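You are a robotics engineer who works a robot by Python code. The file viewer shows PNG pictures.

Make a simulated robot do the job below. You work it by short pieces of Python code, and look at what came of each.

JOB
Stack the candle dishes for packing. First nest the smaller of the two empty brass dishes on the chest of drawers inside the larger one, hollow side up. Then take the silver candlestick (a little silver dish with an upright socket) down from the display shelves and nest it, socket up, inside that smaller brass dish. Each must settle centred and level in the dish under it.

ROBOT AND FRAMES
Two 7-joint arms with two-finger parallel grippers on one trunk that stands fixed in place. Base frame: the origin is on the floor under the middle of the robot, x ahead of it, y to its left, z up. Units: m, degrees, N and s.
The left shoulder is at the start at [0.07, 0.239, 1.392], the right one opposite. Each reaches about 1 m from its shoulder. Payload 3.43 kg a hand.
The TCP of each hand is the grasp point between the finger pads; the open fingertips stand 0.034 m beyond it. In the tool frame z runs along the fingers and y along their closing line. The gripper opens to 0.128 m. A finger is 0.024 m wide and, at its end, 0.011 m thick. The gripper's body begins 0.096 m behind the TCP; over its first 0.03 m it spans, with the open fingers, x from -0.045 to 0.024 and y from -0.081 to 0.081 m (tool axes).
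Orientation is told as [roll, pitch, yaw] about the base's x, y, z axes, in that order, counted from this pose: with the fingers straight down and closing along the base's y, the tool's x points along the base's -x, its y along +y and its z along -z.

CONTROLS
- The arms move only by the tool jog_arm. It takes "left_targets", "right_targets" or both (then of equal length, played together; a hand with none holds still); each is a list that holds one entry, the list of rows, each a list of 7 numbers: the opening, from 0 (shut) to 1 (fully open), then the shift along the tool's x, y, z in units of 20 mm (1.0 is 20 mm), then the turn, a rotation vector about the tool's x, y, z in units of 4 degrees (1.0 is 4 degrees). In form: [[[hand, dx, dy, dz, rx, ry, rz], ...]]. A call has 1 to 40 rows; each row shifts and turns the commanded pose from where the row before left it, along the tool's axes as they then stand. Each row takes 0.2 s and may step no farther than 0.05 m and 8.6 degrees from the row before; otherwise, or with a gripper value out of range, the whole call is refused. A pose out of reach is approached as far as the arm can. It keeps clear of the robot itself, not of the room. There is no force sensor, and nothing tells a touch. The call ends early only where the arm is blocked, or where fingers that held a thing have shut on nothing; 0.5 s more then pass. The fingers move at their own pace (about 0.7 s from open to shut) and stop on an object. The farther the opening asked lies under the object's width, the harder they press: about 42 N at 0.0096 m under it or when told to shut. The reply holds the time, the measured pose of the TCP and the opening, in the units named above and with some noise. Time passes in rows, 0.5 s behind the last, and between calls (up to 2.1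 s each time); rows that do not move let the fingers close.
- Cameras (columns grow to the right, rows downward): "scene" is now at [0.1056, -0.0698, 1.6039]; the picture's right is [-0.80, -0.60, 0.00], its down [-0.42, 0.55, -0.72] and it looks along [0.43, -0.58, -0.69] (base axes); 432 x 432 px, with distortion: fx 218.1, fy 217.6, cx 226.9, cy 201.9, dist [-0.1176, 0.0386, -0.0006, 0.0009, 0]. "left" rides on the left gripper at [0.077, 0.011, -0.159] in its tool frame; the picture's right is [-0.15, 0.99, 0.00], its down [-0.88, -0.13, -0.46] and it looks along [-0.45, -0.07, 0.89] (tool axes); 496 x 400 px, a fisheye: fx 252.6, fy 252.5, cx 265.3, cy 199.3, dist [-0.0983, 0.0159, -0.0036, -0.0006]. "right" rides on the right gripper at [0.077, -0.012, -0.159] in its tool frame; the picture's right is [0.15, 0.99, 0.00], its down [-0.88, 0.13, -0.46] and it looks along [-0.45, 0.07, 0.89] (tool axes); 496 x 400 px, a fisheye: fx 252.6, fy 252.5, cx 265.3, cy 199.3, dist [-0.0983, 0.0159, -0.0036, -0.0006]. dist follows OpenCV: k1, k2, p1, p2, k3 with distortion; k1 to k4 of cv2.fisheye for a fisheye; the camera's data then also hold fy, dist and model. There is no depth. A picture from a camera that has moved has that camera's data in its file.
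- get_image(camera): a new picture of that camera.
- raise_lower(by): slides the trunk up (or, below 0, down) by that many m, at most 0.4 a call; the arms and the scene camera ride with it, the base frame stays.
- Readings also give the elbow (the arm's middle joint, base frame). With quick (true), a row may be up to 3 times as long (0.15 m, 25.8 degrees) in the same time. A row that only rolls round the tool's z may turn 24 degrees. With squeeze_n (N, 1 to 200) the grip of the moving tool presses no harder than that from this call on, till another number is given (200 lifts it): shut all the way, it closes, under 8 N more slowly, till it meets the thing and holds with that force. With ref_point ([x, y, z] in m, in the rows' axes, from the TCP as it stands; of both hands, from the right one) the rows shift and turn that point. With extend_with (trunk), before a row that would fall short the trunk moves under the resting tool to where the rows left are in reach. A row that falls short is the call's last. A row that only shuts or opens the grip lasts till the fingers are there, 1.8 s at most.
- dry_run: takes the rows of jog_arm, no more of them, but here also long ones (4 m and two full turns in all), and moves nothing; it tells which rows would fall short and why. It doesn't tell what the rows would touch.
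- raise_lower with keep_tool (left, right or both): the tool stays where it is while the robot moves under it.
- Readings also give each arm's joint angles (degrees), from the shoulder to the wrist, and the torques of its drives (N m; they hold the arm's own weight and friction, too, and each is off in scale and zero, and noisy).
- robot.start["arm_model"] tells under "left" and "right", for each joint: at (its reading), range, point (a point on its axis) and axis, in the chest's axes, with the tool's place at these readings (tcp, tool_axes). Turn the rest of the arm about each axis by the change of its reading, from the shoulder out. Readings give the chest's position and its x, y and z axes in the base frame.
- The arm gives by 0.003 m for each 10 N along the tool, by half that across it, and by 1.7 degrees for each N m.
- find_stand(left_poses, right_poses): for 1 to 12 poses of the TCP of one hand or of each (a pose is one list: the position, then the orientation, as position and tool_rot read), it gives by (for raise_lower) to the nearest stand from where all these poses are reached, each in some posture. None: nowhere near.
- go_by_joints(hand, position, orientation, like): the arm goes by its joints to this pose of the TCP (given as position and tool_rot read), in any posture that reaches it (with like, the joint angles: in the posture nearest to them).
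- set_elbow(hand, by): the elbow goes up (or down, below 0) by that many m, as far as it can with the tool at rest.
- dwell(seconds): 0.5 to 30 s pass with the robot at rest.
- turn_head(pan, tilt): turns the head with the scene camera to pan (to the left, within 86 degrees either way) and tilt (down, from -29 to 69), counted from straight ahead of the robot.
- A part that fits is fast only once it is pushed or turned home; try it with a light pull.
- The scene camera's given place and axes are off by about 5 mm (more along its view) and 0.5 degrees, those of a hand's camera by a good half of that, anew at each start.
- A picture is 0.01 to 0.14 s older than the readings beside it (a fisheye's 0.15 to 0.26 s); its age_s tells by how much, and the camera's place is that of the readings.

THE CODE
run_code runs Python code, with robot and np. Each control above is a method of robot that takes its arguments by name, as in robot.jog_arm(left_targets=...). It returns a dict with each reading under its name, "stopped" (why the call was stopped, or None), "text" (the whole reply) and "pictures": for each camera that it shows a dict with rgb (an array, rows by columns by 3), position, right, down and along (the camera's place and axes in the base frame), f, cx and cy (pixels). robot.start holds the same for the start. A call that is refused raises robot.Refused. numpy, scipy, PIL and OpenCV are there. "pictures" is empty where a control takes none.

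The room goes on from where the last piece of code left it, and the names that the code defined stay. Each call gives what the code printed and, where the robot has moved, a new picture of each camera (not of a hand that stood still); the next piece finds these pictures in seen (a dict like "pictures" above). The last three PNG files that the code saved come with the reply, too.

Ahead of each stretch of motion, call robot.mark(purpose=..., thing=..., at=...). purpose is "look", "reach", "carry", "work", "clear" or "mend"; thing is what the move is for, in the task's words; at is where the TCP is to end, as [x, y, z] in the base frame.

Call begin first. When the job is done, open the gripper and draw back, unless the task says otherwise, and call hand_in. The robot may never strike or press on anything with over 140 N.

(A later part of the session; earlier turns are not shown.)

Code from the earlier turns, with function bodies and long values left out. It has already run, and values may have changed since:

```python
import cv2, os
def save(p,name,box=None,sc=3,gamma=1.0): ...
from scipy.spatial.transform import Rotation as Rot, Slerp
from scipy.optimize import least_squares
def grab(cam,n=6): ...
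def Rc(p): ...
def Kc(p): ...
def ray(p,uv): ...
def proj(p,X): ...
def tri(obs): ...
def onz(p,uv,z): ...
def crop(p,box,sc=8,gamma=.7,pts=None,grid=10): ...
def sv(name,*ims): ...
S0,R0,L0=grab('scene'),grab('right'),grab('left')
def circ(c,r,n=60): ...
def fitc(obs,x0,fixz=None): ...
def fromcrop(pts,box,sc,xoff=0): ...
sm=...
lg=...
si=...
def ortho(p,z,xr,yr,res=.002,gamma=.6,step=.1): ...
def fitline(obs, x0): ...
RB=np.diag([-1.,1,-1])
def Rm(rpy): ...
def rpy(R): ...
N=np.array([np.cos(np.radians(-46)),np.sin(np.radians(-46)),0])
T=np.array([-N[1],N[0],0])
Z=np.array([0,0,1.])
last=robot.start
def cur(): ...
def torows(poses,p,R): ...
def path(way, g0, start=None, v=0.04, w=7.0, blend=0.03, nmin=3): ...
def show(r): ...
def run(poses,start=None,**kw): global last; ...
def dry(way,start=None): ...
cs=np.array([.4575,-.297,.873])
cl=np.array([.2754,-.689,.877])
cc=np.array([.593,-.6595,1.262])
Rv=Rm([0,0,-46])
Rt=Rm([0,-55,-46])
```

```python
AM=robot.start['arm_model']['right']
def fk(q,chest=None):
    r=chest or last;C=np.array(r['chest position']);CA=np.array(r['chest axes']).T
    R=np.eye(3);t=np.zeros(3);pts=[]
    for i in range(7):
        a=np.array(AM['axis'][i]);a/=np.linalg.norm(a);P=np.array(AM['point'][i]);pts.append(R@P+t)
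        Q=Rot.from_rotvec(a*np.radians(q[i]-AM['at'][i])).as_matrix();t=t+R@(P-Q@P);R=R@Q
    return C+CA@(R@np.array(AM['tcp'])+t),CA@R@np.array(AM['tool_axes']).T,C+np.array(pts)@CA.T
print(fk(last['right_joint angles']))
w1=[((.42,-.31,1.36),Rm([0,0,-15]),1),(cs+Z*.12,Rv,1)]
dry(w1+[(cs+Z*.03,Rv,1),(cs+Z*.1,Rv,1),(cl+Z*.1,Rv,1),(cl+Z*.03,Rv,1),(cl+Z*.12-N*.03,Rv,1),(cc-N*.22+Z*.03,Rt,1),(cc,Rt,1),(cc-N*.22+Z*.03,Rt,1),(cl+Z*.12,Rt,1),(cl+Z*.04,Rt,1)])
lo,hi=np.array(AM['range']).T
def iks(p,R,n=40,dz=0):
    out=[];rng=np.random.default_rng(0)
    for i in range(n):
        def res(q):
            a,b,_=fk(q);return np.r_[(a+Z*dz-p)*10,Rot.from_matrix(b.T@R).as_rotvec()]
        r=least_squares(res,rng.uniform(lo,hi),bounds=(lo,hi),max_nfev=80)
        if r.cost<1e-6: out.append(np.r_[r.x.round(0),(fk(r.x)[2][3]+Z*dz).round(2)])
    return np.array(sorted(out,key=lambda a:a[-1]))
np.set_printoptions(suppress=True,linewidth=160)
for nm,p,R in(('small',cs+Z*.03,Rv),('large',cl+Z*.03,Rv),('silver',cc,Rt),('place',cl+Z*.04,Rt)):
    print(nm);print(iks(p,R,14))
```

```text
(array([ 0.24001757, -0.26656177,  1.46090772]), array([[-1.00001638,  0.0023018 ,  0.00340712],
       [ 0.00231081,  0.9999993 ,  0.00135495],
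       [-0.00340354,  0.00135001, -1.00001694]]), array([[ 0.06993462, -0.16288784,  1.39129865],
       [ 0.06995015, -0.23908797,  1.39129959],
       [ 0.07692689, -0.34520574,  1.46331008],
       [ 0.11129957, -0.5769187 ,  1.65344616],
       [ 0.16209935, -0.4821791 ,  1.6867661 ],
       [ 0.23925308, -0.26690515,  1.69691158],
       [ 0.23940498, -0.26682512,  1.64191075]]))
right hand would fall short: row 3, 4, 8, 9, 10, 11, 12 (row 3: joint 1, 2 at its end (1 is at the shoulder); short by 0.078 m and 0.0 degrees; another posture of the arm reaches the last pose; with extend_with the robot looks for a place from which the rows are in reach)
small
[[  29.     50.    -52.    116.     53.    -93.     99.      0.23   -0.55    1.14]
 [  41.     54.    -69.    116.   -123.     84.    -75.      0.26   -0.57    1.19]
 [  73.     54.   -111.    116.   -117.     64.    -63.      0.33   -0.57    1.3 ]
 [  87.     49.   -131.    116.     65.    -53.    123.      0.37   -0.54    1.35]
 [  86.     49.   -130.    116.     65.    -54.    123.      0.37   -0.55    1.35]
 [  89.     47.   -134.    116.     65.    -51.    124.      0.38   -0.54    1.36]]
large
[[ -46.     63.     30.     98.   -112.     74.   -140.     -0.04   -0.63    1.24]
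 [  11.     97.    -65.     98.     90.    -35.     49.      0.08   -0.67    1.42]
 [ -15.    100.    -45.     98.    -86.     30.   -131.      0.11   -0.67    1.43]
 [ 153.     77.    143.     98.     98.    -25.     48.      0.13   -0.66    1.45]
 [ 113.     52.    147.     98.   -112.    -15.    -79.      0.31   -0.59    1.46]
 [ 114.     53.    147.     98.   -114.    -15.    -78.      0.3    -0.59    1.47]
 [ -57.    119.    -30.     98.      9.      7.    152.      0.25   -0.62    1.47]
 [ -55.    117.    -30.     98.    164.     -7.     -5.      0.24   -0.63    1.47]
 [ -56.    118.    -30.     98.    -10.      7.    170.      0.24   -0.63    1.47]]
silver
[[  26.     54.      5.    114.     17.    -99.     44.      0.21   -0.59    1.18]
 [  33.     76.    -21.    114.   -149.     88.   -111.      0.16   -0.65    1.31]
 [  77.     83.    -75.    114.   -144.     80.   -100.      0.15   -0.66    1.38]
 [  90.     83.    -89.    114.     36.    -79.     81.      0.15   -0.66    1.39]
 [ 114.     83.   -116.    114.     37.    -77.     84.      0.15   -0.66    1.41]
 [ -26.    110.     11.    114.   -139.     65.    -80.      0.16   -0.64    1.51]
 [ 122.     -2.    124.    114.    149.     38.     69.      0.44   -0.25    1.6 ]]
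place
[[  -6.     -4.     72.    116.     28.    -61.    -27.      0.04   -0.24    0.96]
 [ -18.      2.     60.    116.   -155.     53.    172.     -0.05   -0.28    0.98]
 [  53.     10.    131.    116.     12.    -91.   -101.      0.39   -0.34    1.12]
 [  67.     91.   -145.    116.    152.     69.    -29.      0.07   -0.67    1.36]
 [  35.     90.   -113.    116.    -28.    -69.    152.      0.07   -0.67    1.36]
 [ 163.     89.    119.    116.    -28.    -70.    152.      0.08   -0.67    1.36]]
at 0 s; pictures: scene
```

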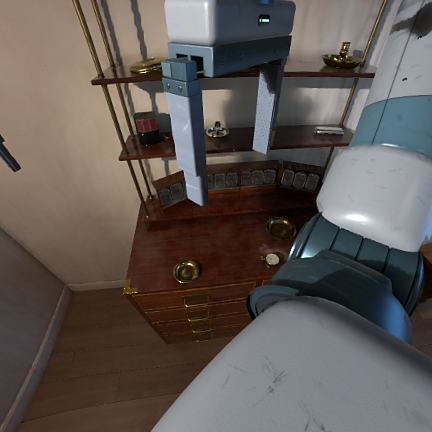

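```python
def ik(p,R,q0,dz=0,wc=0.0):
    q0=np.array(q0,float)
    def res(q):
        a,b,_=fk(q);return np.r_[(a+Z*dz-p)*10,Rot.from_matrix(b.T@R).as_rotvec(),(q-q0)*1e-4,wc*((2*q-lo-hi)/(hi-lo))**7]
    r=least_squares(res,np.clip(q0,lo+.1,hi-.1),bounds=(lo,hi));return r.x,np.linalg.norm(r.fun[:6])
q0=np.array(last['right_joint angles'])
for like in([10,60,-20,120,-120,100,-100],[25,60,-40,122,-115,90,-85],[41,56,-60,122,-115,84,-75]):
    q1,e=ik(cs+Z*.13,Rv,like);print(q1.round(0),e)
    for u in np.linspace(0,1,7):
        a,b,P=fk(q0+(q1-q0)*u);print('   ',a.round(3),rpy(b).round(0),P[3].round(2))
def sim(way,q,dz=0,wc=1e-3):
    a,b,_=fk(q);st=(a+Z*dz,b)
    for w in way:
        worst=0;m=999
        for p,R,g in path([w],1,start=st):
            q,e=ik(p,R,q,dz,wc);worst=max(worst,e);m=min(m,np.min(np.minimum(q-lo,hi-q)))
        st=(np.array(w[0]),w[1]);print(np.round(w[0],2),q.round(0),'err %.4f margin %.0f'%(worst,m),(fk(q)[2][3]+Z*dz).round(2))
    return q
q1,e=ik(cs+Z*.13,Rv,[25,60,-40,122,-115,90,-85])
q2=sim([(cs+Z*.03,Rv,1),(cl+Z*.1,Rv,1),(cl+Z*.03,Rv,1),(cl+Z*.12-N*.03,Rv,1),(cc-N*.17+Z*.03,Rt,1),(cc,Rt,1),(cc-N*.19+Z*.03,Rt,1)],q1)
for yw in(-70,-46,-20,0): print(yw);sim([(cl+Z*.12,Rm([0,-55,yw]),1),(cl+Z*.04,Rm([0,-55,yw]),1)],q2)
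```

```text
[  26.   43.  -31.  125. -124.  115.  -84.] 3.008759494204337e-05
    [ 0.24  -0.267  1.461] [ 0. -0. -0.] [ 0.11 -0.58  1.65]
    [ 0.299 -0.347  1.427] [  5.  -4. -16.] [ 0.09 -0.63  1.57]
    [ 0.343 -0.415  1.359] [  9.  -3. -30.] [ 0.09 -0.66  1.46]
    [ 0.378 -0.449  1.265] [  9.  -0. -40.] [ 0.11 -0.67  1.36]
    [ 0.408 -0.439  1.161] [  7.   3. -46.] [ 0.14 -0.64  1.26]
    [ 0.435 -0.385  1.069] [  3.   3. -48.] [ 0.19 -0.59  1.18]
    [ 0.457 -0.297  1.003] [  0.   0. -46.] [ 0.24 -0.52  1.11]
[  35.   51.  -45.  125. -118.  105.  -77.] 1.9458452957762443e-05
    [ 0.24  -0.267  1.461] [ 0. -0. -0.] [ 0.11 -0.58  1.65]
    [ 0.298 -0.341  1.427] [  6.  -3. -18.] [ 0.09 -0.63  1.57]
    [ 0.342 -0.405  1.36 ] [ 10.  -1. -32.] [ 0.09 -0.66  1.48]
    [ 0.378 -0.437  1.268] [ 10.   2. -42.] [ 0.1  -0.67  1.39]
    [ 0.409 -0.426  1.166] [  7.   5. -48.] [ 0.14 -0.65  1.3 ]
    [ 0.436 -0.375  1.073] [  3.   4. -49.] [ 0.19 -0.61  1.22]
    [ 0.457 -0.297  1.003] [  0.   0. -46.] [ 0.25 -0.56  1.17]
[  46.   56.  -61.  125. -114.   95.  -72.] 9.691460183539264e-06
    [ 0.24  -0.267  1.461] [ 0. -0. -0.] [ 0.11 -0.58  1.65]
    [ 0.298 -0.338  1.427] [  7.  -3. -19.] [ 0.08 -0.63  1.58]
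    [ 0.342 -0.399  1.36 ] [ 11.   0. -35.] [ 0.08 -0.66  1.49]
    [ 0.379 -0.426  1.267] [ 11.   4. -45.] [ 0.1  -0.67  1.4 ]
    [ 0.411 -0.412  1.167] [  8.   7. -50.] [ 0.14 -0.66  1.32]
    [ 0.438 -0.363  1.075] [  4.   6. -51.] [ 0.2  -0.63  1.26]
    [ 0.458 -0.297  1.003] [  0.   0. -46.] [ 0.27 -0.58  1.22]
[ 0.46 -0.3   0.9 ] [  28.   49.  -51.  116. -128.   93.  -82.] err 0.0000 margin 12 [ 0.23 -0.55  1.14]
[ 0.28 -0.69  0.98] [  11.  105.  -63.  104.  -84.   37. -133.] err 0.0000 margin 22 [ 0.07 -0.66  1.48]
[ 0.28 -0.69  0.91] [   9.   97.  -64.   98.  -90.   35. -131.] err 0.0000 margin 39 [ 0.08 -0.67  1.42]
[ 0.25 -0.67  1.  ] [  11.  110.  -65.  111.  -86.   34. -129.] err 0.0000 margin 33 [ 0.06 -0.65  1.51]
[ 0.47 -0.54  1.29] [  35.   80.  -22.  143. -141.  110.  -94.] err 0.0001 margin 1 [ 0.14 -0.66  1.34]
[ 0.59 -0.66  1.26] [  36.   77.  -26.  114. -148.   86. -110.] err 0.0000 margin 3 [ 0.16 -0.65  1.32]
[ 0.46 -0.52  1.29] [  45.   79.  -29.  144. -136.  115.  -92.] err 0.0702 margin 0 [ 0.16 -0.66  1.34]
-70
[ 0.28 -0.69  1.  ] [ -66.  122.  -18.  128. -164.   80.    1.] err 0.1073 margin 0 [ 0.28 -0.61  1.45]
[ 0.28 -0.69  0.92] [ -66.   99.   -2.  119. -164.   71.  -27.] err 0.2380 margin 0 [ 0.15 -0.66  1.39]
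-46
[ 0.28 -0.69  1.  ] [ 128.  147. -137.  126. -164.   51. -131.] err 0.1212 margin 0 [-0.19 -0.49  1.16]
[ 0.28 -0.69  0.92] [ 130.  147. -145.  115. -164.   41. -132.] err 0.1505 margin 0 [-0.18 -0.49  1.15]
-20
[ 0.28 -0.69  1.  ] [ 107.  135. -137.  117. -162.   15. -130.] err 0.1127 margin 0 [-0.2  -0.56  1.29]
[ 0.28 -0.69  0.92] [ 120.  140. -147.  107. -153.   12. -149.] err 0.0000 margin 0 [-0.19 -0.53  1.21]
0
[ 0.28 -0.69  1.  ] [  91.  124. -135.  106. -162.  -12. -131.] err 0.1062 margin 0 [-0.15 -0.61  1.36]
[ 0.28 -0.69  0.92] [  99.  119. -147.  100. -164.   -9. -130.] err 0.1396 margin 0 [-0.12 -0.62  1.33]
at 0 s; pictures: none, as the robot has not moved
```

```python
AX=np.array(AM['axis']);AX/=np.linalg.norm(AX,axis=1)[:,None];PT=np.array(AM['point']);AT=np.array(AM['at'])
def rod(a,d): return cv2.Rodrigues(a*np.radians(d))[0]
def fk(q,chest=None):
    r=chest or last;C=np.array(r['chest position']);CA=np.array(r['chest axes']).T
    R=np.eye(3);t=np.zeros(3);pts=[]
    for i in range(7):
        P=PT[i];pts.append(R@P+t);Q=rod(AX[i],q[i]-AT[i]);t=t+R@(P-Q@P);R=R@Q
    return C+CA@(R@np.array(AM['tcp'])+t),CA@R@np.array(AM['tool_axes']).T,C+np.array(pts)@CA.T
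def swiv(P):
    a=P[5]-P[1];a/=np.linalg.norm(a);up=Z-a*a[2];up/=np.linalg.norm(up);rt=np.cross(a,up);e=P[3]-P[1]
    return np.degrees(np.arctan2(e@rt,e@up))
wrap=lambda a:(a+180)%360-180
def ikw(p,R,sw,q0,dz):
    def res(q):
        a,b,P=fk(q);return np.r_[(a+Z*dz-p)*5,(b-R).ravel()*.7,np.radians(wrap(swiv(P)-sw)),min(0,q[3]-15)*.1]
    r=least_squares(res,q0,method='lm',max_nfev=400);return wrap(r.x),r.cost
def scan(p,R,dz,sws=range(0,181,30)):
    q=np.array([-20,110,20,110,-100,60,-100.])
    for sw in sws:
        q,c=ikw(p,R,sw,q,dz)
        if q[5]<0:q=wrap(q*[1,1,1,1,1,-1,1]+[0,0,0,0,180,0,180])
        q2=wrap(q*[1,-1,1,1,1,1,1]+[180,180,180,0,0,0,0]);a,b=(q,q2) if q[1]<90 and q[1]>-90 else (q2,q)
        mg=lambda q,s:np.min(np.minimum(q-lo,hi-q)[s])
        print('  sw%4d'%sw,'lo',a[:3].round(0),'%4.0f'%mg(a,slice(0,3)),'hi',b[:3].round(0),'%4.0f'%mg(b,slice(0,3)),'|',q[3:].round(0),'%4.0f'%mg(q,slice(3,7)),(fk(q)[2][3]+Z*dz).round(2),'' if c<1e-6 else 'X')
for dz in(0,-.2):
  for nm,p,R in(('small',cs+Z*.03,Rv),('large',cl+Z*.03,Rv),('silver',cc,Rm([0,-55,-36])),('pre',cc-N*.18-T*.07+Z*.02,Rm([0,-55,-30])),('place-46',cl+Z*.04,Rt),('place-20',cl+Z*.04,Rm([0,-55,-20])),('place10',cl+Z*.04,Rm([0,-55,10])),('place-110',cl+Z*.04,Rm([0,-55,-110]))):
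    print(dz,nm);scan(p,R,dz,range(-30,151,30))
```

```text
-10 hi [-91. 110. -23.]  -25 | [90. 98. 79.  4.]   36 [ 0.2  -0.65  1.36] 
  sw   0 lo [154.  86. 116.]   16 hi [-26.  94. -64.]   40 | [90. 79. 56.  4.]   54 [ 0.08 -0.67  1.39] 
  sw  30 lo [-89.  74.  23.]  -23 hi [  91.  106. -157.]  -10 | [90. 50. 34. 18.]   54 [-0.04 -0.65  1.36] 
  sw  60 lo [-70.  57.  29.]   -4 hi [ 110.  123. -151.]   -4 | [90. -8. 25. 63.]   54 [-0.13 -0.61  1.29] 
  sw  90 lo [-53.  41.  40.]   13 hi [ 127.  139. -140.]    7 | [ 90. -59.  39. 100.]   54 [-0.16 -0.54  1.19] 
  sw 120 lo [-37.  28.  54.]   29 hi [ 143.  152. -126.]   -5 | [ 90. -84.  61. 109.]   54 [-0.13 -0.47  1.09] 
  sw 150 lo [-19.  20.  71.]   43 hi [ 161.  160. -109.]  -13 | [  90. -103.   84.  108.]   31 [-0.05 -0.41  1.02] 
0 place-110
  sw -30 lo [ 90.  24. 158.]  -11 hi [-90. 156. -22.]  -24 | [ 107. -119.   39.   32.]   37 [ 0.46 -0.42  1.36] 
  sw   0 lo [ 95.  45. 176.]  -29 hi [-85. 135.  -4.]  -19 | [ 107. -122.   62.   14.]   37 [ 0.38 -0.54  1.39] 
  sw  30 lo [  89.   66. -157.]  -10 hi [-91. 114.  23.]  -25 | [ 107. -131.   83.   -2.]   32 [ 0.26 -0.62  1.36] 
  sw  60 lo [ 28.  77. -78.]   69 hi [-152.  103.  102.]  -86 | [ 107. -146.  101.  -22.]   14 [ 0.14 -0.65  1.28] 
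  sw  90 lo [-15.  61. -15.]   51 hi [165. 119. 165.]  -18 | [ 107. -167.  111.  -47.]   -3 [ 0.04 -0.61  1.18] 
  sw 120 lo [-17.  40.   8.]   49 hi [ 163.  140. -172.]  -25 | [107. 168. 111. -76.]   -4 [ 0.   -0.52  1.07] 
  sw 150 lo [-10.  20.  26.]   43 hi [ 170.  160. -154.]  -13 | [ 107.  146.  101. -101.]   14 [ 0.03 -0.4   0.99] 
-0.2 small
  sw -30 lo [129. -17. 155.]   -8 hi [ -51. -163.  -25.] -140 | [129.  82.  30. 141.]   15 [ 0.41 -0.13  1.43] 
  sw   0 lo [135.   6. 174.]  -27 hi [-45. 174.  -6.]  -27 | [ 129.    0.    6. -143.]   15 [ 0.39 -0.29  1.47] 
  sw  30 lo [ 134.   30. -167.]  -20 hi [-46. 150.  13.]   -3 | [129. -82.  30. -66.]   15 [ 0.36 -0.44  1.43] 
  sw  60 lo [ 120.   51. -139.]    8 hi [-60. 129.  41.]    6 | [129. -91.  59. -63.]   15 [ 0.33 -0.56  1.31] 
  sw  90 lo [ 80.  61. -88.]   59 hi [-100.  119.   92.]  -34 | [129. -97.  88. -66.]   15 [ 0.3  -0.6   1.15] 
  sw 120 lo [ 43.  50. -38.]   73 hi [-137.  130.  142.]  -71 | [ 129. -106.  117.  -72.]   -2 [ 0.29 -0.55  0.99] 
  sw 150 lo [ 30.  28. -11.]   51 hi [-150.  152.  169.]  -84 | [ 129. -123.  144.  -87.]  -29 [ 0.29 -0.43  0.88] 
-0.2 large
  sw -30 lo [131.  32. 118.]   29 hi [-49. 148. -62.]   -1 | [110.  59.  35. 110.]   34 [ 0.34 -0.49  1.41] 
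  sw   0 lo [154.  44. 125.]   16 hi [-26. 136. -55.]   11 | [110.   0.  21. 161.]   11 [ 0.21 -0.55  1.45] 
  sw  30 lo [-178.   56.  124.] -112 hi [  2. 124. -56.]   23 | [ 110.  -59.   35. -149.]   23 [ 0.08 -0.61  1.41] 
  sw  60 lo [-137.   66.  109.]  -71 hi [ 43. 114. -71.]   33 | [ 110.  -81.   61. -136.]   34 [-0.02 -0.64  1.3 ] 
  sw  90 lo [-80.  68.  77.]  -14 hi [ 100.  112. -103.]   35 | [ 110.  -95.   88. -136.]   27 [-0.06 -0.65  1.16] 
  sw 120 lo [-35.  59.  57.]   31 hi [ 145.  121. -123.]   24 | [ 110. -110.  114. -141.]    1 [-0.03 -0.62  1.02] 
  sw 150 lo [-6. 46. 54.]   60 hi [ 174.  134. -126.]   -4 | [ 110. -133.  137. -158.]  -22 [ 0.06 -0.57  0.91] 
-0.2 silver
  sw -30 lo [147.  -0. 122.]   23 hi [ -33. -180.  -58.] -157 | [105. 103.  29.  90.]   39 [ 0.32 -0.26  1.54] 
  sw   0 lo [163.  14. 142.]    5 hi [-17. 166. -38.]  -19 | [105. 127.   4.  51.]   37 [ 0.22 -0.36  1.58] 
  sw  30 lo [174.  32. 159.]  -12 hi [ -6. 148. -21.]   -1 | [ 105. -103.   23.  -95.]   39 [ 0.14 -0.48  1.54] 
  sw  60 lo [180.  53. 177.]  -30 hi [ -0. 127.  -3.]   20 | [ 105. -108.   48. -107.]   39 [ 0.1  -0.58  1.45] 
  sw  90 lo [ 170.   73. -153.]   -6 hi [-10. 107.  27.]   40 | [ 105. -117.   72. -118.]   39 [ 0.12 -0.65  1.32] 
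  sw 120 lo [ 79.  77. -42.]   70 hi [-101.  103.  138.]  -35 | [ 105. -130.   94. -133.]   21 [ 0.19 -0.65  1.19] 
  sw 150 lo [59. 58. -2.]   81 hi [-121.  122.  178.]  -55 | [ 105. -149.  111. -153.]    4 [ 0.28 -0.6   1.1 ] 
-0.2 pre
  sw -30 lo [159. -11. 106.]   11 hi [ -21. -169.  -74.] -146 | [132. 100.  49.  72.]   12 [ 0.23 -0.19  1.58] 
  sw   0 lo [-180.   -0.  127.] -114 hi [   0. -180.  -53.] -157 | [132. 104.  20.  61.]   12 [ 0.09 -0.26  1.62] 
  sw  30 lo [-163.   17.  142.]  -97 hi [ 17. 163. -38.]  -16 | [ 132. -113.   11.  -88.]   12 [-0.03 -0.38  1.58] 
  sw  60 lo [-148.   37.  154.]  -82 hi [ 32. 143. -26.]    4 | [ 132. -100.   39. -108.]   12 [-0.08 -0.51  1.49] 
  sw  90 lo [-135.   60.  161.]  -69 hi [ 45. 120. -19.]   27 | [ 132. -102.   68. -115.]   12 [-0.06 -0.61  1.36] 
  sw 120 lo [-105.   82.  151.]  -39 hi [ 75.  98. -29.]   49 | [ 132. -107.   97. -123.]   12 [ 0.04 -0.67  1.23] 
  sw 150 lo [46. 73. 18.]   74 hi [-134.  107. -162.]  -68 | [ 132. -117.  124. -134.]   -9 [ 0.17 -0.65  1.14] 
-0.2 place-46
  sw -30 lo [126.  45. 123.]   24 hi [-54. 135. -57.]   12 | [138. 151.  84.  18.]    6 [ 0.31 -0.56  1.34] 
  sw   0 lo [160.  57. 114.]   10 hi [-20. 123. -66.]   24 | [138. 153.  70.  -9.]    6 [ 0.16 -0.61  1.38] 
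  sw  30 lo [-153.   62.   90.]  -87 hi [ 27. 118. -90.]   29 | [138. 163.  58. -40.]    1 [-0.01 -0.63  1.34] 
  sw  60 lo [-105.   56.   66.]  -39 hi [  75.  124. -114.]   23 | [ 138. -180.   54.  -76.]  -16 [-0.14 -0.61  1.23] 
  sw  90 lo [-71.  44.  57.]   -5 hi [ 109.  136. -123.]   11 | [ 138. -163.   58. -111.]    1 [-0.2  -0.56  1.08] 
  sw 120 lo [-45.  31.  58.]   21 hi [ 135.  149. -122.]   -2 | [ 138. -153.   70. -142.]    6 [-0.17 -0.48  0.93] 
  sw 150 lo [-21.  20.  66.]   43 hi [ 159.  160. -114.]  -13 | [ 138. -151.   84. -169.]    3 [-0.06 -0.41  0.82] 
-0.2 place-20
  sw -30 lo [134.  52. 111.]   36 hi [-46. 128. -69.]   19 | [127. 119.  83.   9.]   17 [ 0.25 -0.59  1.35] 
  sw   0 lo [174.  58.  97.]   -4 hi [ -6. 122. -83.]   25 | [127. 117.  57.  -5.]   17 [ 0.09 -0.62  1.39] 
  sw  30 lo [-142.   57.   78.]  -76 hi [  38.  123. -102.]   24 | [127. 124.  32. -26.]   17 [-0.07 -0.61  1.35] 
  sw  60 lo [-104.   49.   66.]  -38 hi [  76.  131. -114.]   16 | [127. 179.  15. -93.]  -15 [-0.18 -0.58  1.24] 
  sw  90 lo [-74.  39.  64.]   -8 hi [ 106.  141. -116.]    6 | [ 127. -124.   31. -162.]   10 [-0.23 -0.53  1.09] 
  sw 120 lo [-48.  29.  68.]   18 hi [ 132.  151. -112.]   -4 | [ 127. -117.   57.  177.]   -5 [-0.19 -0.47  0.94] 
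  sw 150 lo [-24.  22.  76.]   42 hi [ 156.  158. -104.]  -11 | [ 127. -119.   82.  163.]    9 [-0.08 -0.43  0.83] 
-0.2 place10
  sw -30 lo [137.  56. 107.]   33 hi [-43. 124. -73.]   23 | [109.  90.  84.   9.]   31 [ 0.22 -0.61  1.34] 
  sw   0 lo [177.  60.  94.]   -7 hi [ -3. 120. -86.]   27 | [109.  75.  57.  13.]   35 [ 0.08 -0.63  1.38] 
  sw  30 lo [-141.   58.   78.]  -75 hi [  39.  122. -102.]   25 | [109.  48.  34.  31.]   35 [-0.06 -0.62  1.34] 
  sw  60 lo [-104.   52.   69.]  -38 hi [  76.  128. -111.]   19 | [109. -14.  25.  84.]   35 [-0.17 -0.59  1.24] 
  sw  90 lo [-75.  44.  68.]   -9 hi [ 105.  136. -112.]   11 | [109. -61.  42. 123.]   35 [-0.21 -0.56  1.1 ] 
  sw 120 lo [-48.  36.  72.]   18 hi [ 132.  144. -108.]    3 | [109. -81.  67. 134.]   35 [-0.17 -0.52  0.97] 
  sw 150 lo [-24.  30.  79.]   42 hi [ 156.  150. -101.]   -3 | [109. -95.  94. 135.]   21 [-0.07 -0.48  0.87] 
-0.2 place-110
  sw -30 lo [117.  17. 140.]    7 hi [-63. 163. -40.]  -16 | [ 127. -126.   32.   27.]   17 [ 0.44 -0.38  1.35] 
  sw   0 lo [131.  37. 152.]   -5 hi [-49. 143. -28.]    4 | [ 127. -118.   57.    6.]   17 [ 0.34 -0.51  1.39] 
  sw  30 lo [145.  58. 161.]  -14 hi [-35. 122. -19.]   25 | [ 127. -120.   83.   -9.]   17 [ 0.22 -0.61  1.35] 
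  sw  60 lo [170.  81. 156.]   -9 hi [-10.  99. -24.]   48 | [ 127. -130.  107.  -26.]    8 [ 0.11 -0.66  1.24] 
  sw  90 lo [-34.  75.  19.]   32 hi [ 146.  105. -161.]  -14 | [ 127. -148.  126.  -50.]  -11 [ 0.04 -0.66  1.09] 
  sw 120 lo [-16.  53.  21.]   50 hi [ 164.  127. -159.]  -12 | [127. 179. 134. -87.]  -19 [ 0.03 -0.59  0.94] 
  sw 150 lo [-2. 32. 30.]   55 hi [ 178.  148. -150.]   -8 | [ 127.  148.  126. -123.]  -11 [ 0.09 -0.48  0.83]
at 0 s; pictures: none, as the robot has not moved
```

```python
for dz in(-.27,-.34):
  for nm,p,R in(('small',cs+Z*.03,Rv),('large',cl+Z*.03,Rv),('silver',cc,Rm([0,-57,-46])),('pre',cc-N*.17+Z*.02,Rm([0,-57,-46])),('ret',cc-N*.19-T*.1+Z*.02,Rm([0,-57,-75])),('place-120',cl+Z*.04,Rm([0,-57,-120]))):
    print(dz,nm);scan(p,R,dz,range(15,91,15))
```

```text
1.36] 
  sw  60 lo [ 132.   50. -141.]    6 hi [-48. 130.  39.]   17 | [130. -80.  62. -69.]   14 [ 0.3  -0.56  1.29] 
  sw  75 lo [ 116.   58. -120.]   27 hi [-64. 122.  60.]    2 | [130. -84.  76. -66.]   14 [ 0.3  -0.59  1.22] 
  sw  90 lo [ 93.  61. -91.]   56 hi [-87. 119.  89.]  -21 | [130. -87.  91. -65.]   14 [ 0.3  -0.6   1.13] 
-0.27 large
  sw  15 lo [172.  42. 124.]   -2 hi [ -8. 138. -56.]    9 | [ 111.  -29.   32. -173.]   -1 [ 0.13 -0.55  1.41] 
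  sw  30 lo [-175.   49.  125.] -109 hi [  5. 131. -55.]   16 | [ 111.  -50.   41. -156.]   16 [ 0.07 -0.58  1.38] 
  sw  45 lo [-161.   55.  124.]  -95 hi [ 19. 125. -56.]   22 | [ 111.  -64.   52. -146.]   26 [ 0.01 -0.61  1.34] 
  sw  60 lo [-143.   61.  120.]  -77 hi [ 37. 119. -60.]   28 | [ 111.  -73.   65. -140.]   32 [-0.03 -0.63  1.28] 
  sw  75 lo [-121.   65.  110.]  -55 hi [ 59. 115. -70.]   32 | [ 111.  -81.   78. -137.]   33 [-0.05 -0.64  1.21] 
  sw  90 lo [-95.  68.  96.]  -29 hi [ 85. 112. -84.]   35 | [ 111.  -88.   91. -135.]   24 [-0.06 -0.65  1.14] 
-0.27 silver
  sw  15 lo [171.  19. 155.]   -8 hi [ -9. 161. -25.]  -14 | [ 100.  -81.   22. -101.]   44 [ 0.17 -0.39  1.51] 
  sw  30 lo [174.  29. 165.]  -18 hi [ -6. 151. -15.]   -4 | [ 100.  -91.   35. -100.]   44 [ 0.14 -0.45  1.49] 
  sw  45 lo [176.  39. 175.]  -28 hi [ -4. 141.  -5.]    6 | [ 100.  -98.   47. -101.]   44 [ 0.12 -0.51  1.45] 
  sw  60 lo [ 176.   49. -174.]  -27 hi [ -4. 131.   6.]   16 | [ 100. -104.   60. -104.]   44 [ 0.12 -0.56  1.4 ] 
  sw  75 lo [ 173.   59. -160.]  -13 hi [ -7. 121.  20.]   26 | [ 100. -111.   72. -108.]   43 [ 0.13 -0.6   1.35] 
  sw  90 lo [ 161.   67. -139.]    8 hi [-19. 113.  41.]   34 | [ 100. -118.   83. -113.]   32 [ 0.15 -0.63  1.29] 
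-0.27 pre
  sw  15 lo [-171.    8.  159.] -105 hi [  9. 172. -21.]  -25 | [124. -85.  28. -91.]   20 [ 0.04 -0.31  1.54] 
  sw  30 lo [-168.   20.  168.] -102 hi [ 12. 160. -12.]  -13 | [124. -90.  42. -90.]   20 [ 0.02 -0.39  1.52] 
  sw  45 lo [-166.   31.  176.] -100 hi [ 14. 149.  -4.]   -2 | [124. -94.  57. -90.]   20 [ 0.01 -0.46  1.48] 
  sw  60 lo [-166.   43. -174.] -100 hi [ 14. 137.   6.]   10 | [124. -98.  71. -92.]   20 [ 0.03 -0.53  1.44] 
  sw  75 lo [-170.   54. -162.] -104 hi [ 10. 126.  18.]   21 | [ 124. -102.   85.  -94.]   20 [ 0.06 -0.58  1.38] 
  sw  90 lo [ 179.   65. -143.]   -9 hi [ -1. 115.  37.]   32 | [ 124. -106.   99.  -98.]   16 [ 0.1  -0.62  1.32] 
-0.27 ret
  sw  15 lo [-172.    9.  158.] -106 hi [  8. 171. -22.]  -24 | [124. -81.  51. -78.]   20 [ 0.04 -0.31  1.54] 
  sw  30 lo [-168.   20.  167.] -102 hi [ 12. 160. -13.]  -13 | [124. -87.  65. -76.]   20 [ 0.02 -0.39  1.52] 
  sw  45 lo [-166.   31.  175.] -100 hi [ 14. 149.  -5.]   -2 | [124. -91.  80. -76.]   20 [ 0.01 -0.46  1.48] 
  sw  60 lo [-166.   43. -175.] -100 hi [ 14. 137.   5.]   10 | [124. -96.  94. -77.]   20 [ 0.03 -0.53  1.44] 
  sw  75 lo [-169.   54. -163.] -103 hi [ 11. 126.  17.]   21 | [ 124. -101.  108.  -79.]    7 [ 0.05 -0.58  1.38] 
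  sw  90 lo [-179.   65. -145.] -113 hi [  1. 115.  35.]   32 | [ 124. -107.  122.  -83.]   -7 [ 0.09 -0.62  1.32] 
-0.27 place-120
  sw  15 lo [146.  41. 154.]   -7 hi [-34. 139. -26.]    8 | [ 125. -102.   70.  -10.]   19 [ 0.27 -0.53  1.37] 
  sw  30 lo [153.  52. 159.]  -12 hi [-27. 128. -21.]   19 | [ 125. -105.   84.  -13.]   19 [ 0.21 -0.58  1.34] 
  sw  45 lo [160.  63. 162.]  -15 hi [-20. 117. -18.]   30 | [ 125. -109.   98.  -17.]   17 [ 0.16 -0.62  1.29] 
  sw  60 lo [170.  74. 163.]  -16 hi [-10. 106. -17.]   41 | [ 125. -115.  111.  -23.]    4 [ 0.12 -0.65  1.22] 
  sw  75 lo [-162.   85.  144.]  -96 hi [ 18.  95. -36.]   52 | [ 125. -123.  124.  -31.]   -9 [ 0.09 -0.67  1.15] 
  sw  90 lo [-33.  82.  25.]   33 hi [ 147.   98. -155.]   -8 | [ 125. -135.  135.  -43.]  -20 [ 0.07 -0.67  1.07] 
-0.34 small
  sw  15 lo [ 156.   15. -179.]  -32 hi [-24. 165.   1.]  -18 | [ 128.  -30.   31. -113.]   16 [ 0.27 -0.35  1.41] 
  sw  30 lo [ 154.   27. -169.]  -22 hi [-26. 153.  11.]   -6 | [128. -49.  40. -93.]   16 [ 0.26 -0.43  1.38] 
  sw  45 lo [ 150.   39. -157.]  -10 hi [-30. 141.  23.]    6 | [128. -61.  52. -82.]   16 [ 0.27 -0.5   1.33] 
  sw  60 lo [ 142.   49. -143.]    4 hi [-38. 131.  37.]   16 | [128. -69.  65. -75.]   16 [ 0.27 -0.55  1.27] 
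  sw  75 lo [ 128.   57. -122.]   25 hi [-52. 123.  58.]   14 | [128. -74.  79. -70.]   16 [ 0.28 -0.58  1.19] 
  sw  90 lo [106.  60. -94.]   53 hi [-74. 120.  86.]   -8 | [128. -78.  93. -66.]   16 [ 0.3  -0.6   1.11] 
-0.34 large
  sw  15 lo [176.  36. 123.]   -6 hi [ -4. 144. -57.]    3 | [ 109.  -23.   40. -179.]   -7 [ 0.11 -0.51  1.38] 
  sw  30 lo [-173.   42.  126.] -107 hi [  7. 138. -54.]    9 | [ 109.  -42.   47. -162.]   10 [ 0.05 -0.54  1.35] 
  sw  45 lo [-161.   48.  128.]  -95 hi [ 19. 132. -52.]   15 | [ 109.  -56.   58. -151.]   21 [ 0.   -0.58  1.31] 
  sw  60 lo [-147.   55.  128.]  -81 hi [ 33. 125. -52.]   22 | [ 109.  -66.   69. -144.]   28 [-0.03 -0.61  1.25] 
  sw  75 lo [-131.   62.  124.]  -65 hi [ 49. 118. -56.]   29 | [ 109.  -74.   82. -139.]   33 [-0.06 -0.63  1.18] 
  sw  90 lo [-109.   67.  115.]  -43 hi [ 71. 113. -65.]   34 | [ 109.  -81.   95. -136.]   20 [-0.06 -0.64  1.11] 
-0.34 silver
  sw  15 lo [172.  17. 156.]   -9 hi [ -8. 163. -24.]  -16 | [  92.  -58.   27. -125.]   47 [ 0.15 -0.38  1.45] 
  sw  30 lo [176.  26. 166.]  -19 hi [ -4. 154. -14.]   -7 | [  92.  -75.   38. -117.]   52 [ 0.13 -0.43  1.43] 
  sw  45 lo [177.  35. 177.]  -30 hi [ -3. 145.  -3.]    2 | [  92.  -86.   49. -114.]   52 [ 0.12 -0.49  1.4 ] 
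  sw  60 lo [ 177.   45. -171.]  -24 hi [ -3. 135.   9.]   12 | [  92.  -95.   61. -114.]   52 [ 0.12 -0.54  1.36] 
  sw  75 lo [ 173.   54. -156.]   -9 hi [ -7. 126.  24.]   21 | [  92. -103.   73. -116.]   42 [ 0.13 -0.58  1.31] 
  sw  90 lo [ 163.   62. -136.]    7 hi [-17. 118.  44.]   29 | [  92. -112.   84. -119.]   31 [ 0.16 -0.61  1.26] 
-0.34 pre
  sw  15 lo [-169.    6.  160.] -103 hi [ 11. 174. -20.]  -27 | [ 115.  -63.   32. -114.]   29 [ 0.02 -0.3   1.47] 
  sw  30 lo [-166.   17.  169.] -100 hi [ 14. 163. -11.]  -16 | [ 115.  -75.   45. -106.]   29 [ 0.   -0.37  1.45] 
  sw  45 lo [-165.   28.  179.]  -99 hi [ 15. 152.  -1.]   -5 | [ 115.  -83.   58. -103.]   29 [ 0.   -0.44  1.42] 
  sw  60 lo [-166.   39. -170.] -100 hi [ 14. 141.  10.]    6 | [ 115.  -90.   72. -102.]   29 [ 0.02 -0.51  1.38] 
  sw  75 lo [-170.   50. -157.] -104 hi [ 10. 130.  23.]   17 | [ 115.  -95.   86. -103.]   29 [ 0.05 -0.56  1.34] 
  sw  90 lo [ 180.   60. -139.]  -10 hi [ -0. 120.  41.]   27 | [ 115. -101.   99. -105.]   16 [ 0.1  -0.6   1.29] 
-0.34 ret
  sw  15 lo [-169.    6.  159.] -103 hi [ 11. 174. -21.]  -27 | [114. -71.  55. -93.]   30 [ 0.02 -0.3   1.47] 
  sw  30 lo [-166.   17.  168.] -100 hi [ 14. 163. -12.]  -16 | [114. -79.  68. -89.]   30 [ 0.   -0.37  1.45] 
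  sw  45 lo [-165.   28.  178.]  -99 hi [ 15. 152.  -2.]   -5 | [114. -85.  82. -87.]   30 [ 0.   -0.44  1.42] 
  sw  60 lo [-166.   39. -171.] -100 hi [ 14. 141.   9.]    6 | [114. -92.  95. -87.]   20 [ 0.02 -0.51  1.38] 
  sw  75 lo [-170.   50. -159.] -104 hi [ 10. 130.  21.]   17 | [114. -98. 109. -88.]    6 [ 0.05 -0.56  1.34] 
  sw  90 lo [-179.   60. -140.] -113 hi [  1. 120.  40.]   27 | [ 114. -105.  123.  -91.]   -8 [ 0.09 -0.6   1.29] 
-0.34 place-120
  sw  15 lo [156.  35. 150.]   -3 hi [-24. 145. -30.]    2 | [126. -96.  69. -19.]   18 [ 0.23 -0.5   1.35] 
  sw  30 lo [163.  46. 155.]   -8 hi [-17. 134. -25.]   13 | [ 126. -100.   84.  -21.]   18 [ 0.18 -0.55  1.32] 
  sw  45 lo [171.  56. 159.]  -12 hi [ -9. 124. -21.]   23 | [ 126. -104.   98.  -24.]   17 [ 0.14 -0.6   1.27] 
  sw  60 lo [180.  67. 160.]  -13 hi [ -0. 113. -20.]   34 | [ 126. -109.  112.  -28.]    3 [ 0.1  -0.64  1.21] 
  sw  75 lo [-165.   78.  155.]  -99 hi [ 15. 102. -25.]   45 | [ 126. -116.  125.  -34.]  -10 [ 0.08 -0.66  1.13] 
  sw  90 lo [-83.  86.  83.]  -17 hi [ 97.  94. -97.]   50 | [ 126. -126.  138.  -44.]  -23 [ 0.07 -0.67  1.05]
at 0 s; pictures: none, as the robot has not moved
```

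```python
robot.mark(purpose='reach',thing='smaller brass dish',at=[.4575,-.297,.90])
last=robot.raise_lower(by=-.28);show(last)
Rt=Rm([0,-57,-46]);Rp=Rm([0,-57,-120])
dry([(cs+Z*.12,Rv,1),(cs+Z*.03,Rv,1),(cs+Z*.1,Rv,1),(cl+Z*.1,Rv,1),(cl+Z*.03,Rv,1),(cl+Z*.12-N*.03,Rv,1),(cc-N*.19+Z*.02,Rt,1),(cc,Rt,1),(cc-N*.19+Z*.02,Rt,1),(cl+Z*.12,Rp,1),(cl+Z*.04,Rp,1)])
S1,R1,L1=grab('scene'),grab('right'),grab('left')
def around(p,X,h=30,sc=7,pts=None,gamma=.7):
    u,v=proj(p,X).round().astype(int);H,W=p['rgb'].shape[:2]
    box=(max(0,u-h),max(0,v-h),min(W,u+h),min(H,v+h));print(box)
    return crop(p,box,sc,gamma,pts=None if pts is None else proj(p,pts),grid=10 if sc>4 else 20)
sv('a.png',*[around(p,cs,32,7,circ(sm[0][:3],sm[0][3],30)) for p in(S1,R1,L1)])
sv('b.png',*[around(p,cl,32,7,circ(lg[0][:3],lg[0][3],30)) for p in(S1,R1,L1)])
sv('c.png',crop(S1,(0,0,432,300),3,grid=50))
```

```text
stopped: None {'clock': 4.2, 'right_position': [0.2434, -0.2696, 1.18], 'right_tool_rot': [0.2, 0.0, 0.0], 'right_opening': 0.1281, 'right_joint angles': [-5.5, 124.4, 60.8, 137.0, -29.2, 92.4, -109.7], 'right_joint torques': [7.25, 14.04, 4.74, -8.55, -0.01, -0.23, 0.14], 'right_elbow': [0.1108, -0.578, 1.3754], 'chest position': [0.0037, -0.0009, 1.1109]}
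every row is in reach
(np.int64(142), np.int64(188), np.int64(206), np.int64(252))
(np.int64(206), np.int64(186), np.int64(270), np.int64(250))
(np.int64(95), np.int64(91), np.int64(159), np.int64(155))
(np.int64(263), np.int64(143), np.int64(327), np.int64(207))
(np.int64(54), np.int64(96), np.int64(118), np.int64(160))
(0, np.int64(78), np.int64(63), np.int64(142))
at 4 s; pictures: scene, right, left, a.png, b.png, c.png
```

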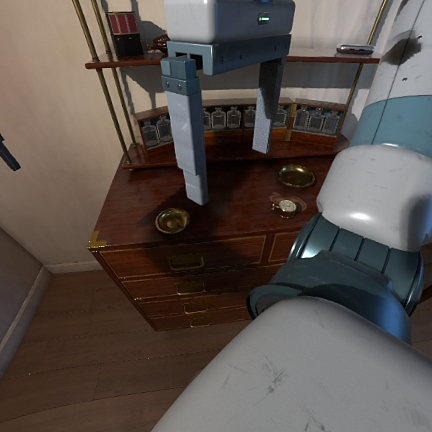

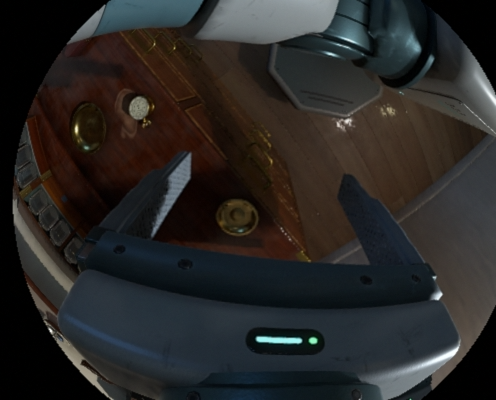

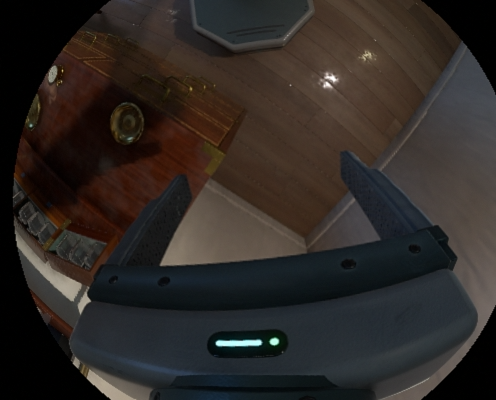

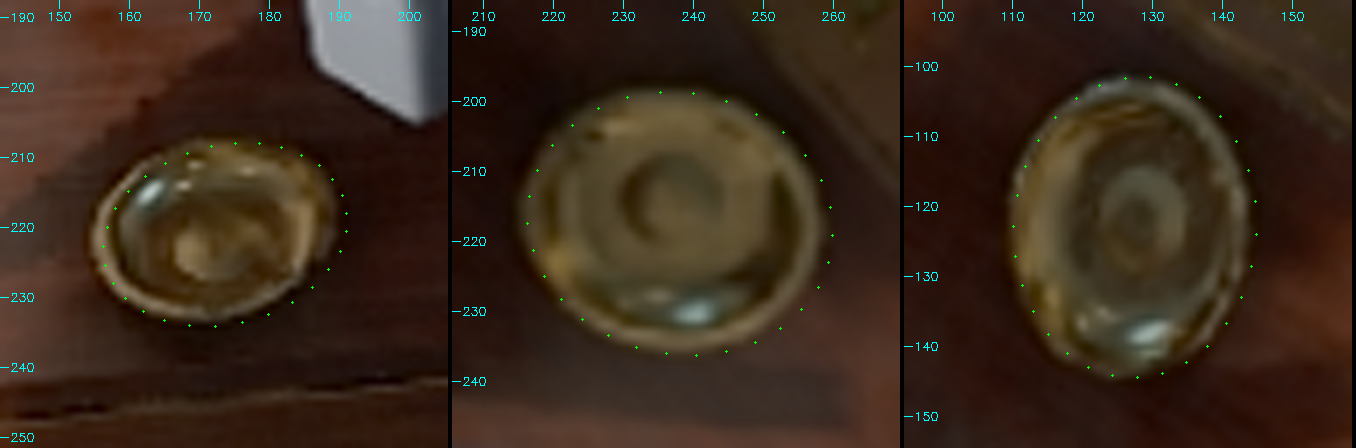

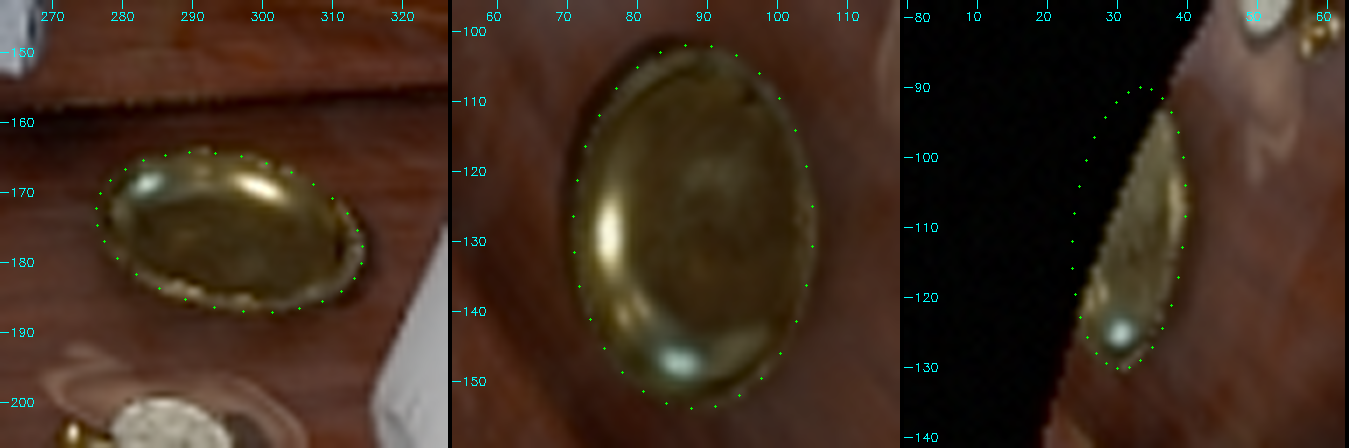

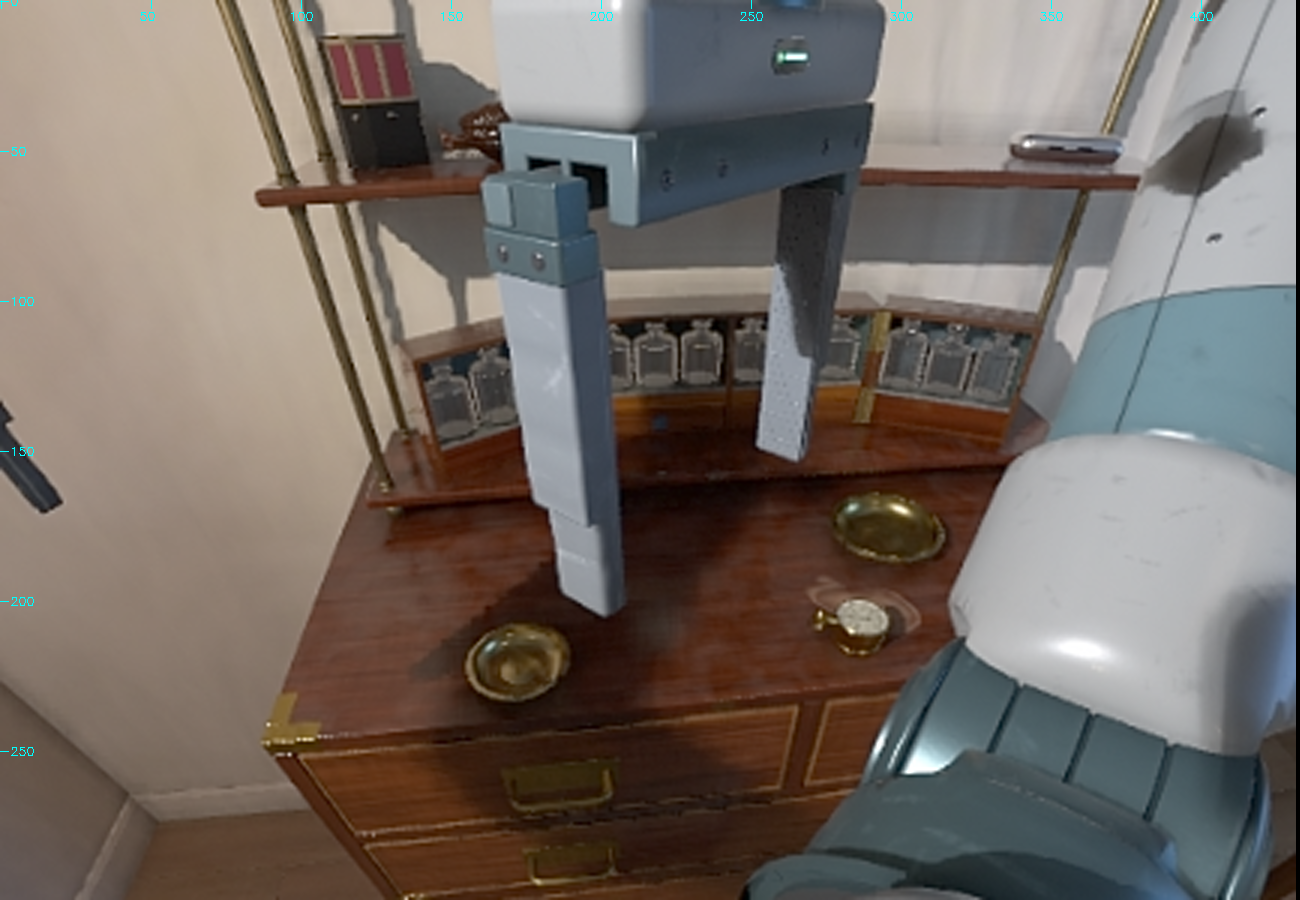

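```python
cs=np.array([.4575,-.298,.873])
robot.mark(purpose='reach',thing='smaller brass dish',at=list(cs+Z*.1))
G=run(path([(cs+Z*.1,Rv,1)],1))
S2,R2,L2=grab('scene'),grab('right'),grab('left');st2=last
sv('a.png',around(R2,cs,70,6,circ(cs,.0475,30)))
sv('b.png',crop(R2,(0,0,496,300),2.5,grid=50))
sv('c.png',crop(S2,(0,0,432,300),3,grid=50))
```

```text
stopped: None {'clock': 7.4, 'right_position': [0.4578, -0.2956, 0.9744], 'right_tool_rot': [0.1, -0.1, -46.2], 'right_opening': 0.1281, 'right_joint angles': [-35.2, 132.3, 36.3, 128.6, -66.6, 64.7, -75.0], 'right_joint torques': [24.19, 12.17, 9.12, -3.94, 0.12, -0.14, 0.14], 'right_elbow': [0.2639, -0.5428, 1.3439], "right joints allow a turn about the tool's z of": [260.0, -100.0], 'chest position': [0.0046, -0.0011, 1.1124]}
err [0.3 2.4 1.4]
(np.int64(194), np.int64(84), np.int64(334), np.int64(224))
at 7 s; pictures: scene, right, a.png, b.png, c.png
```

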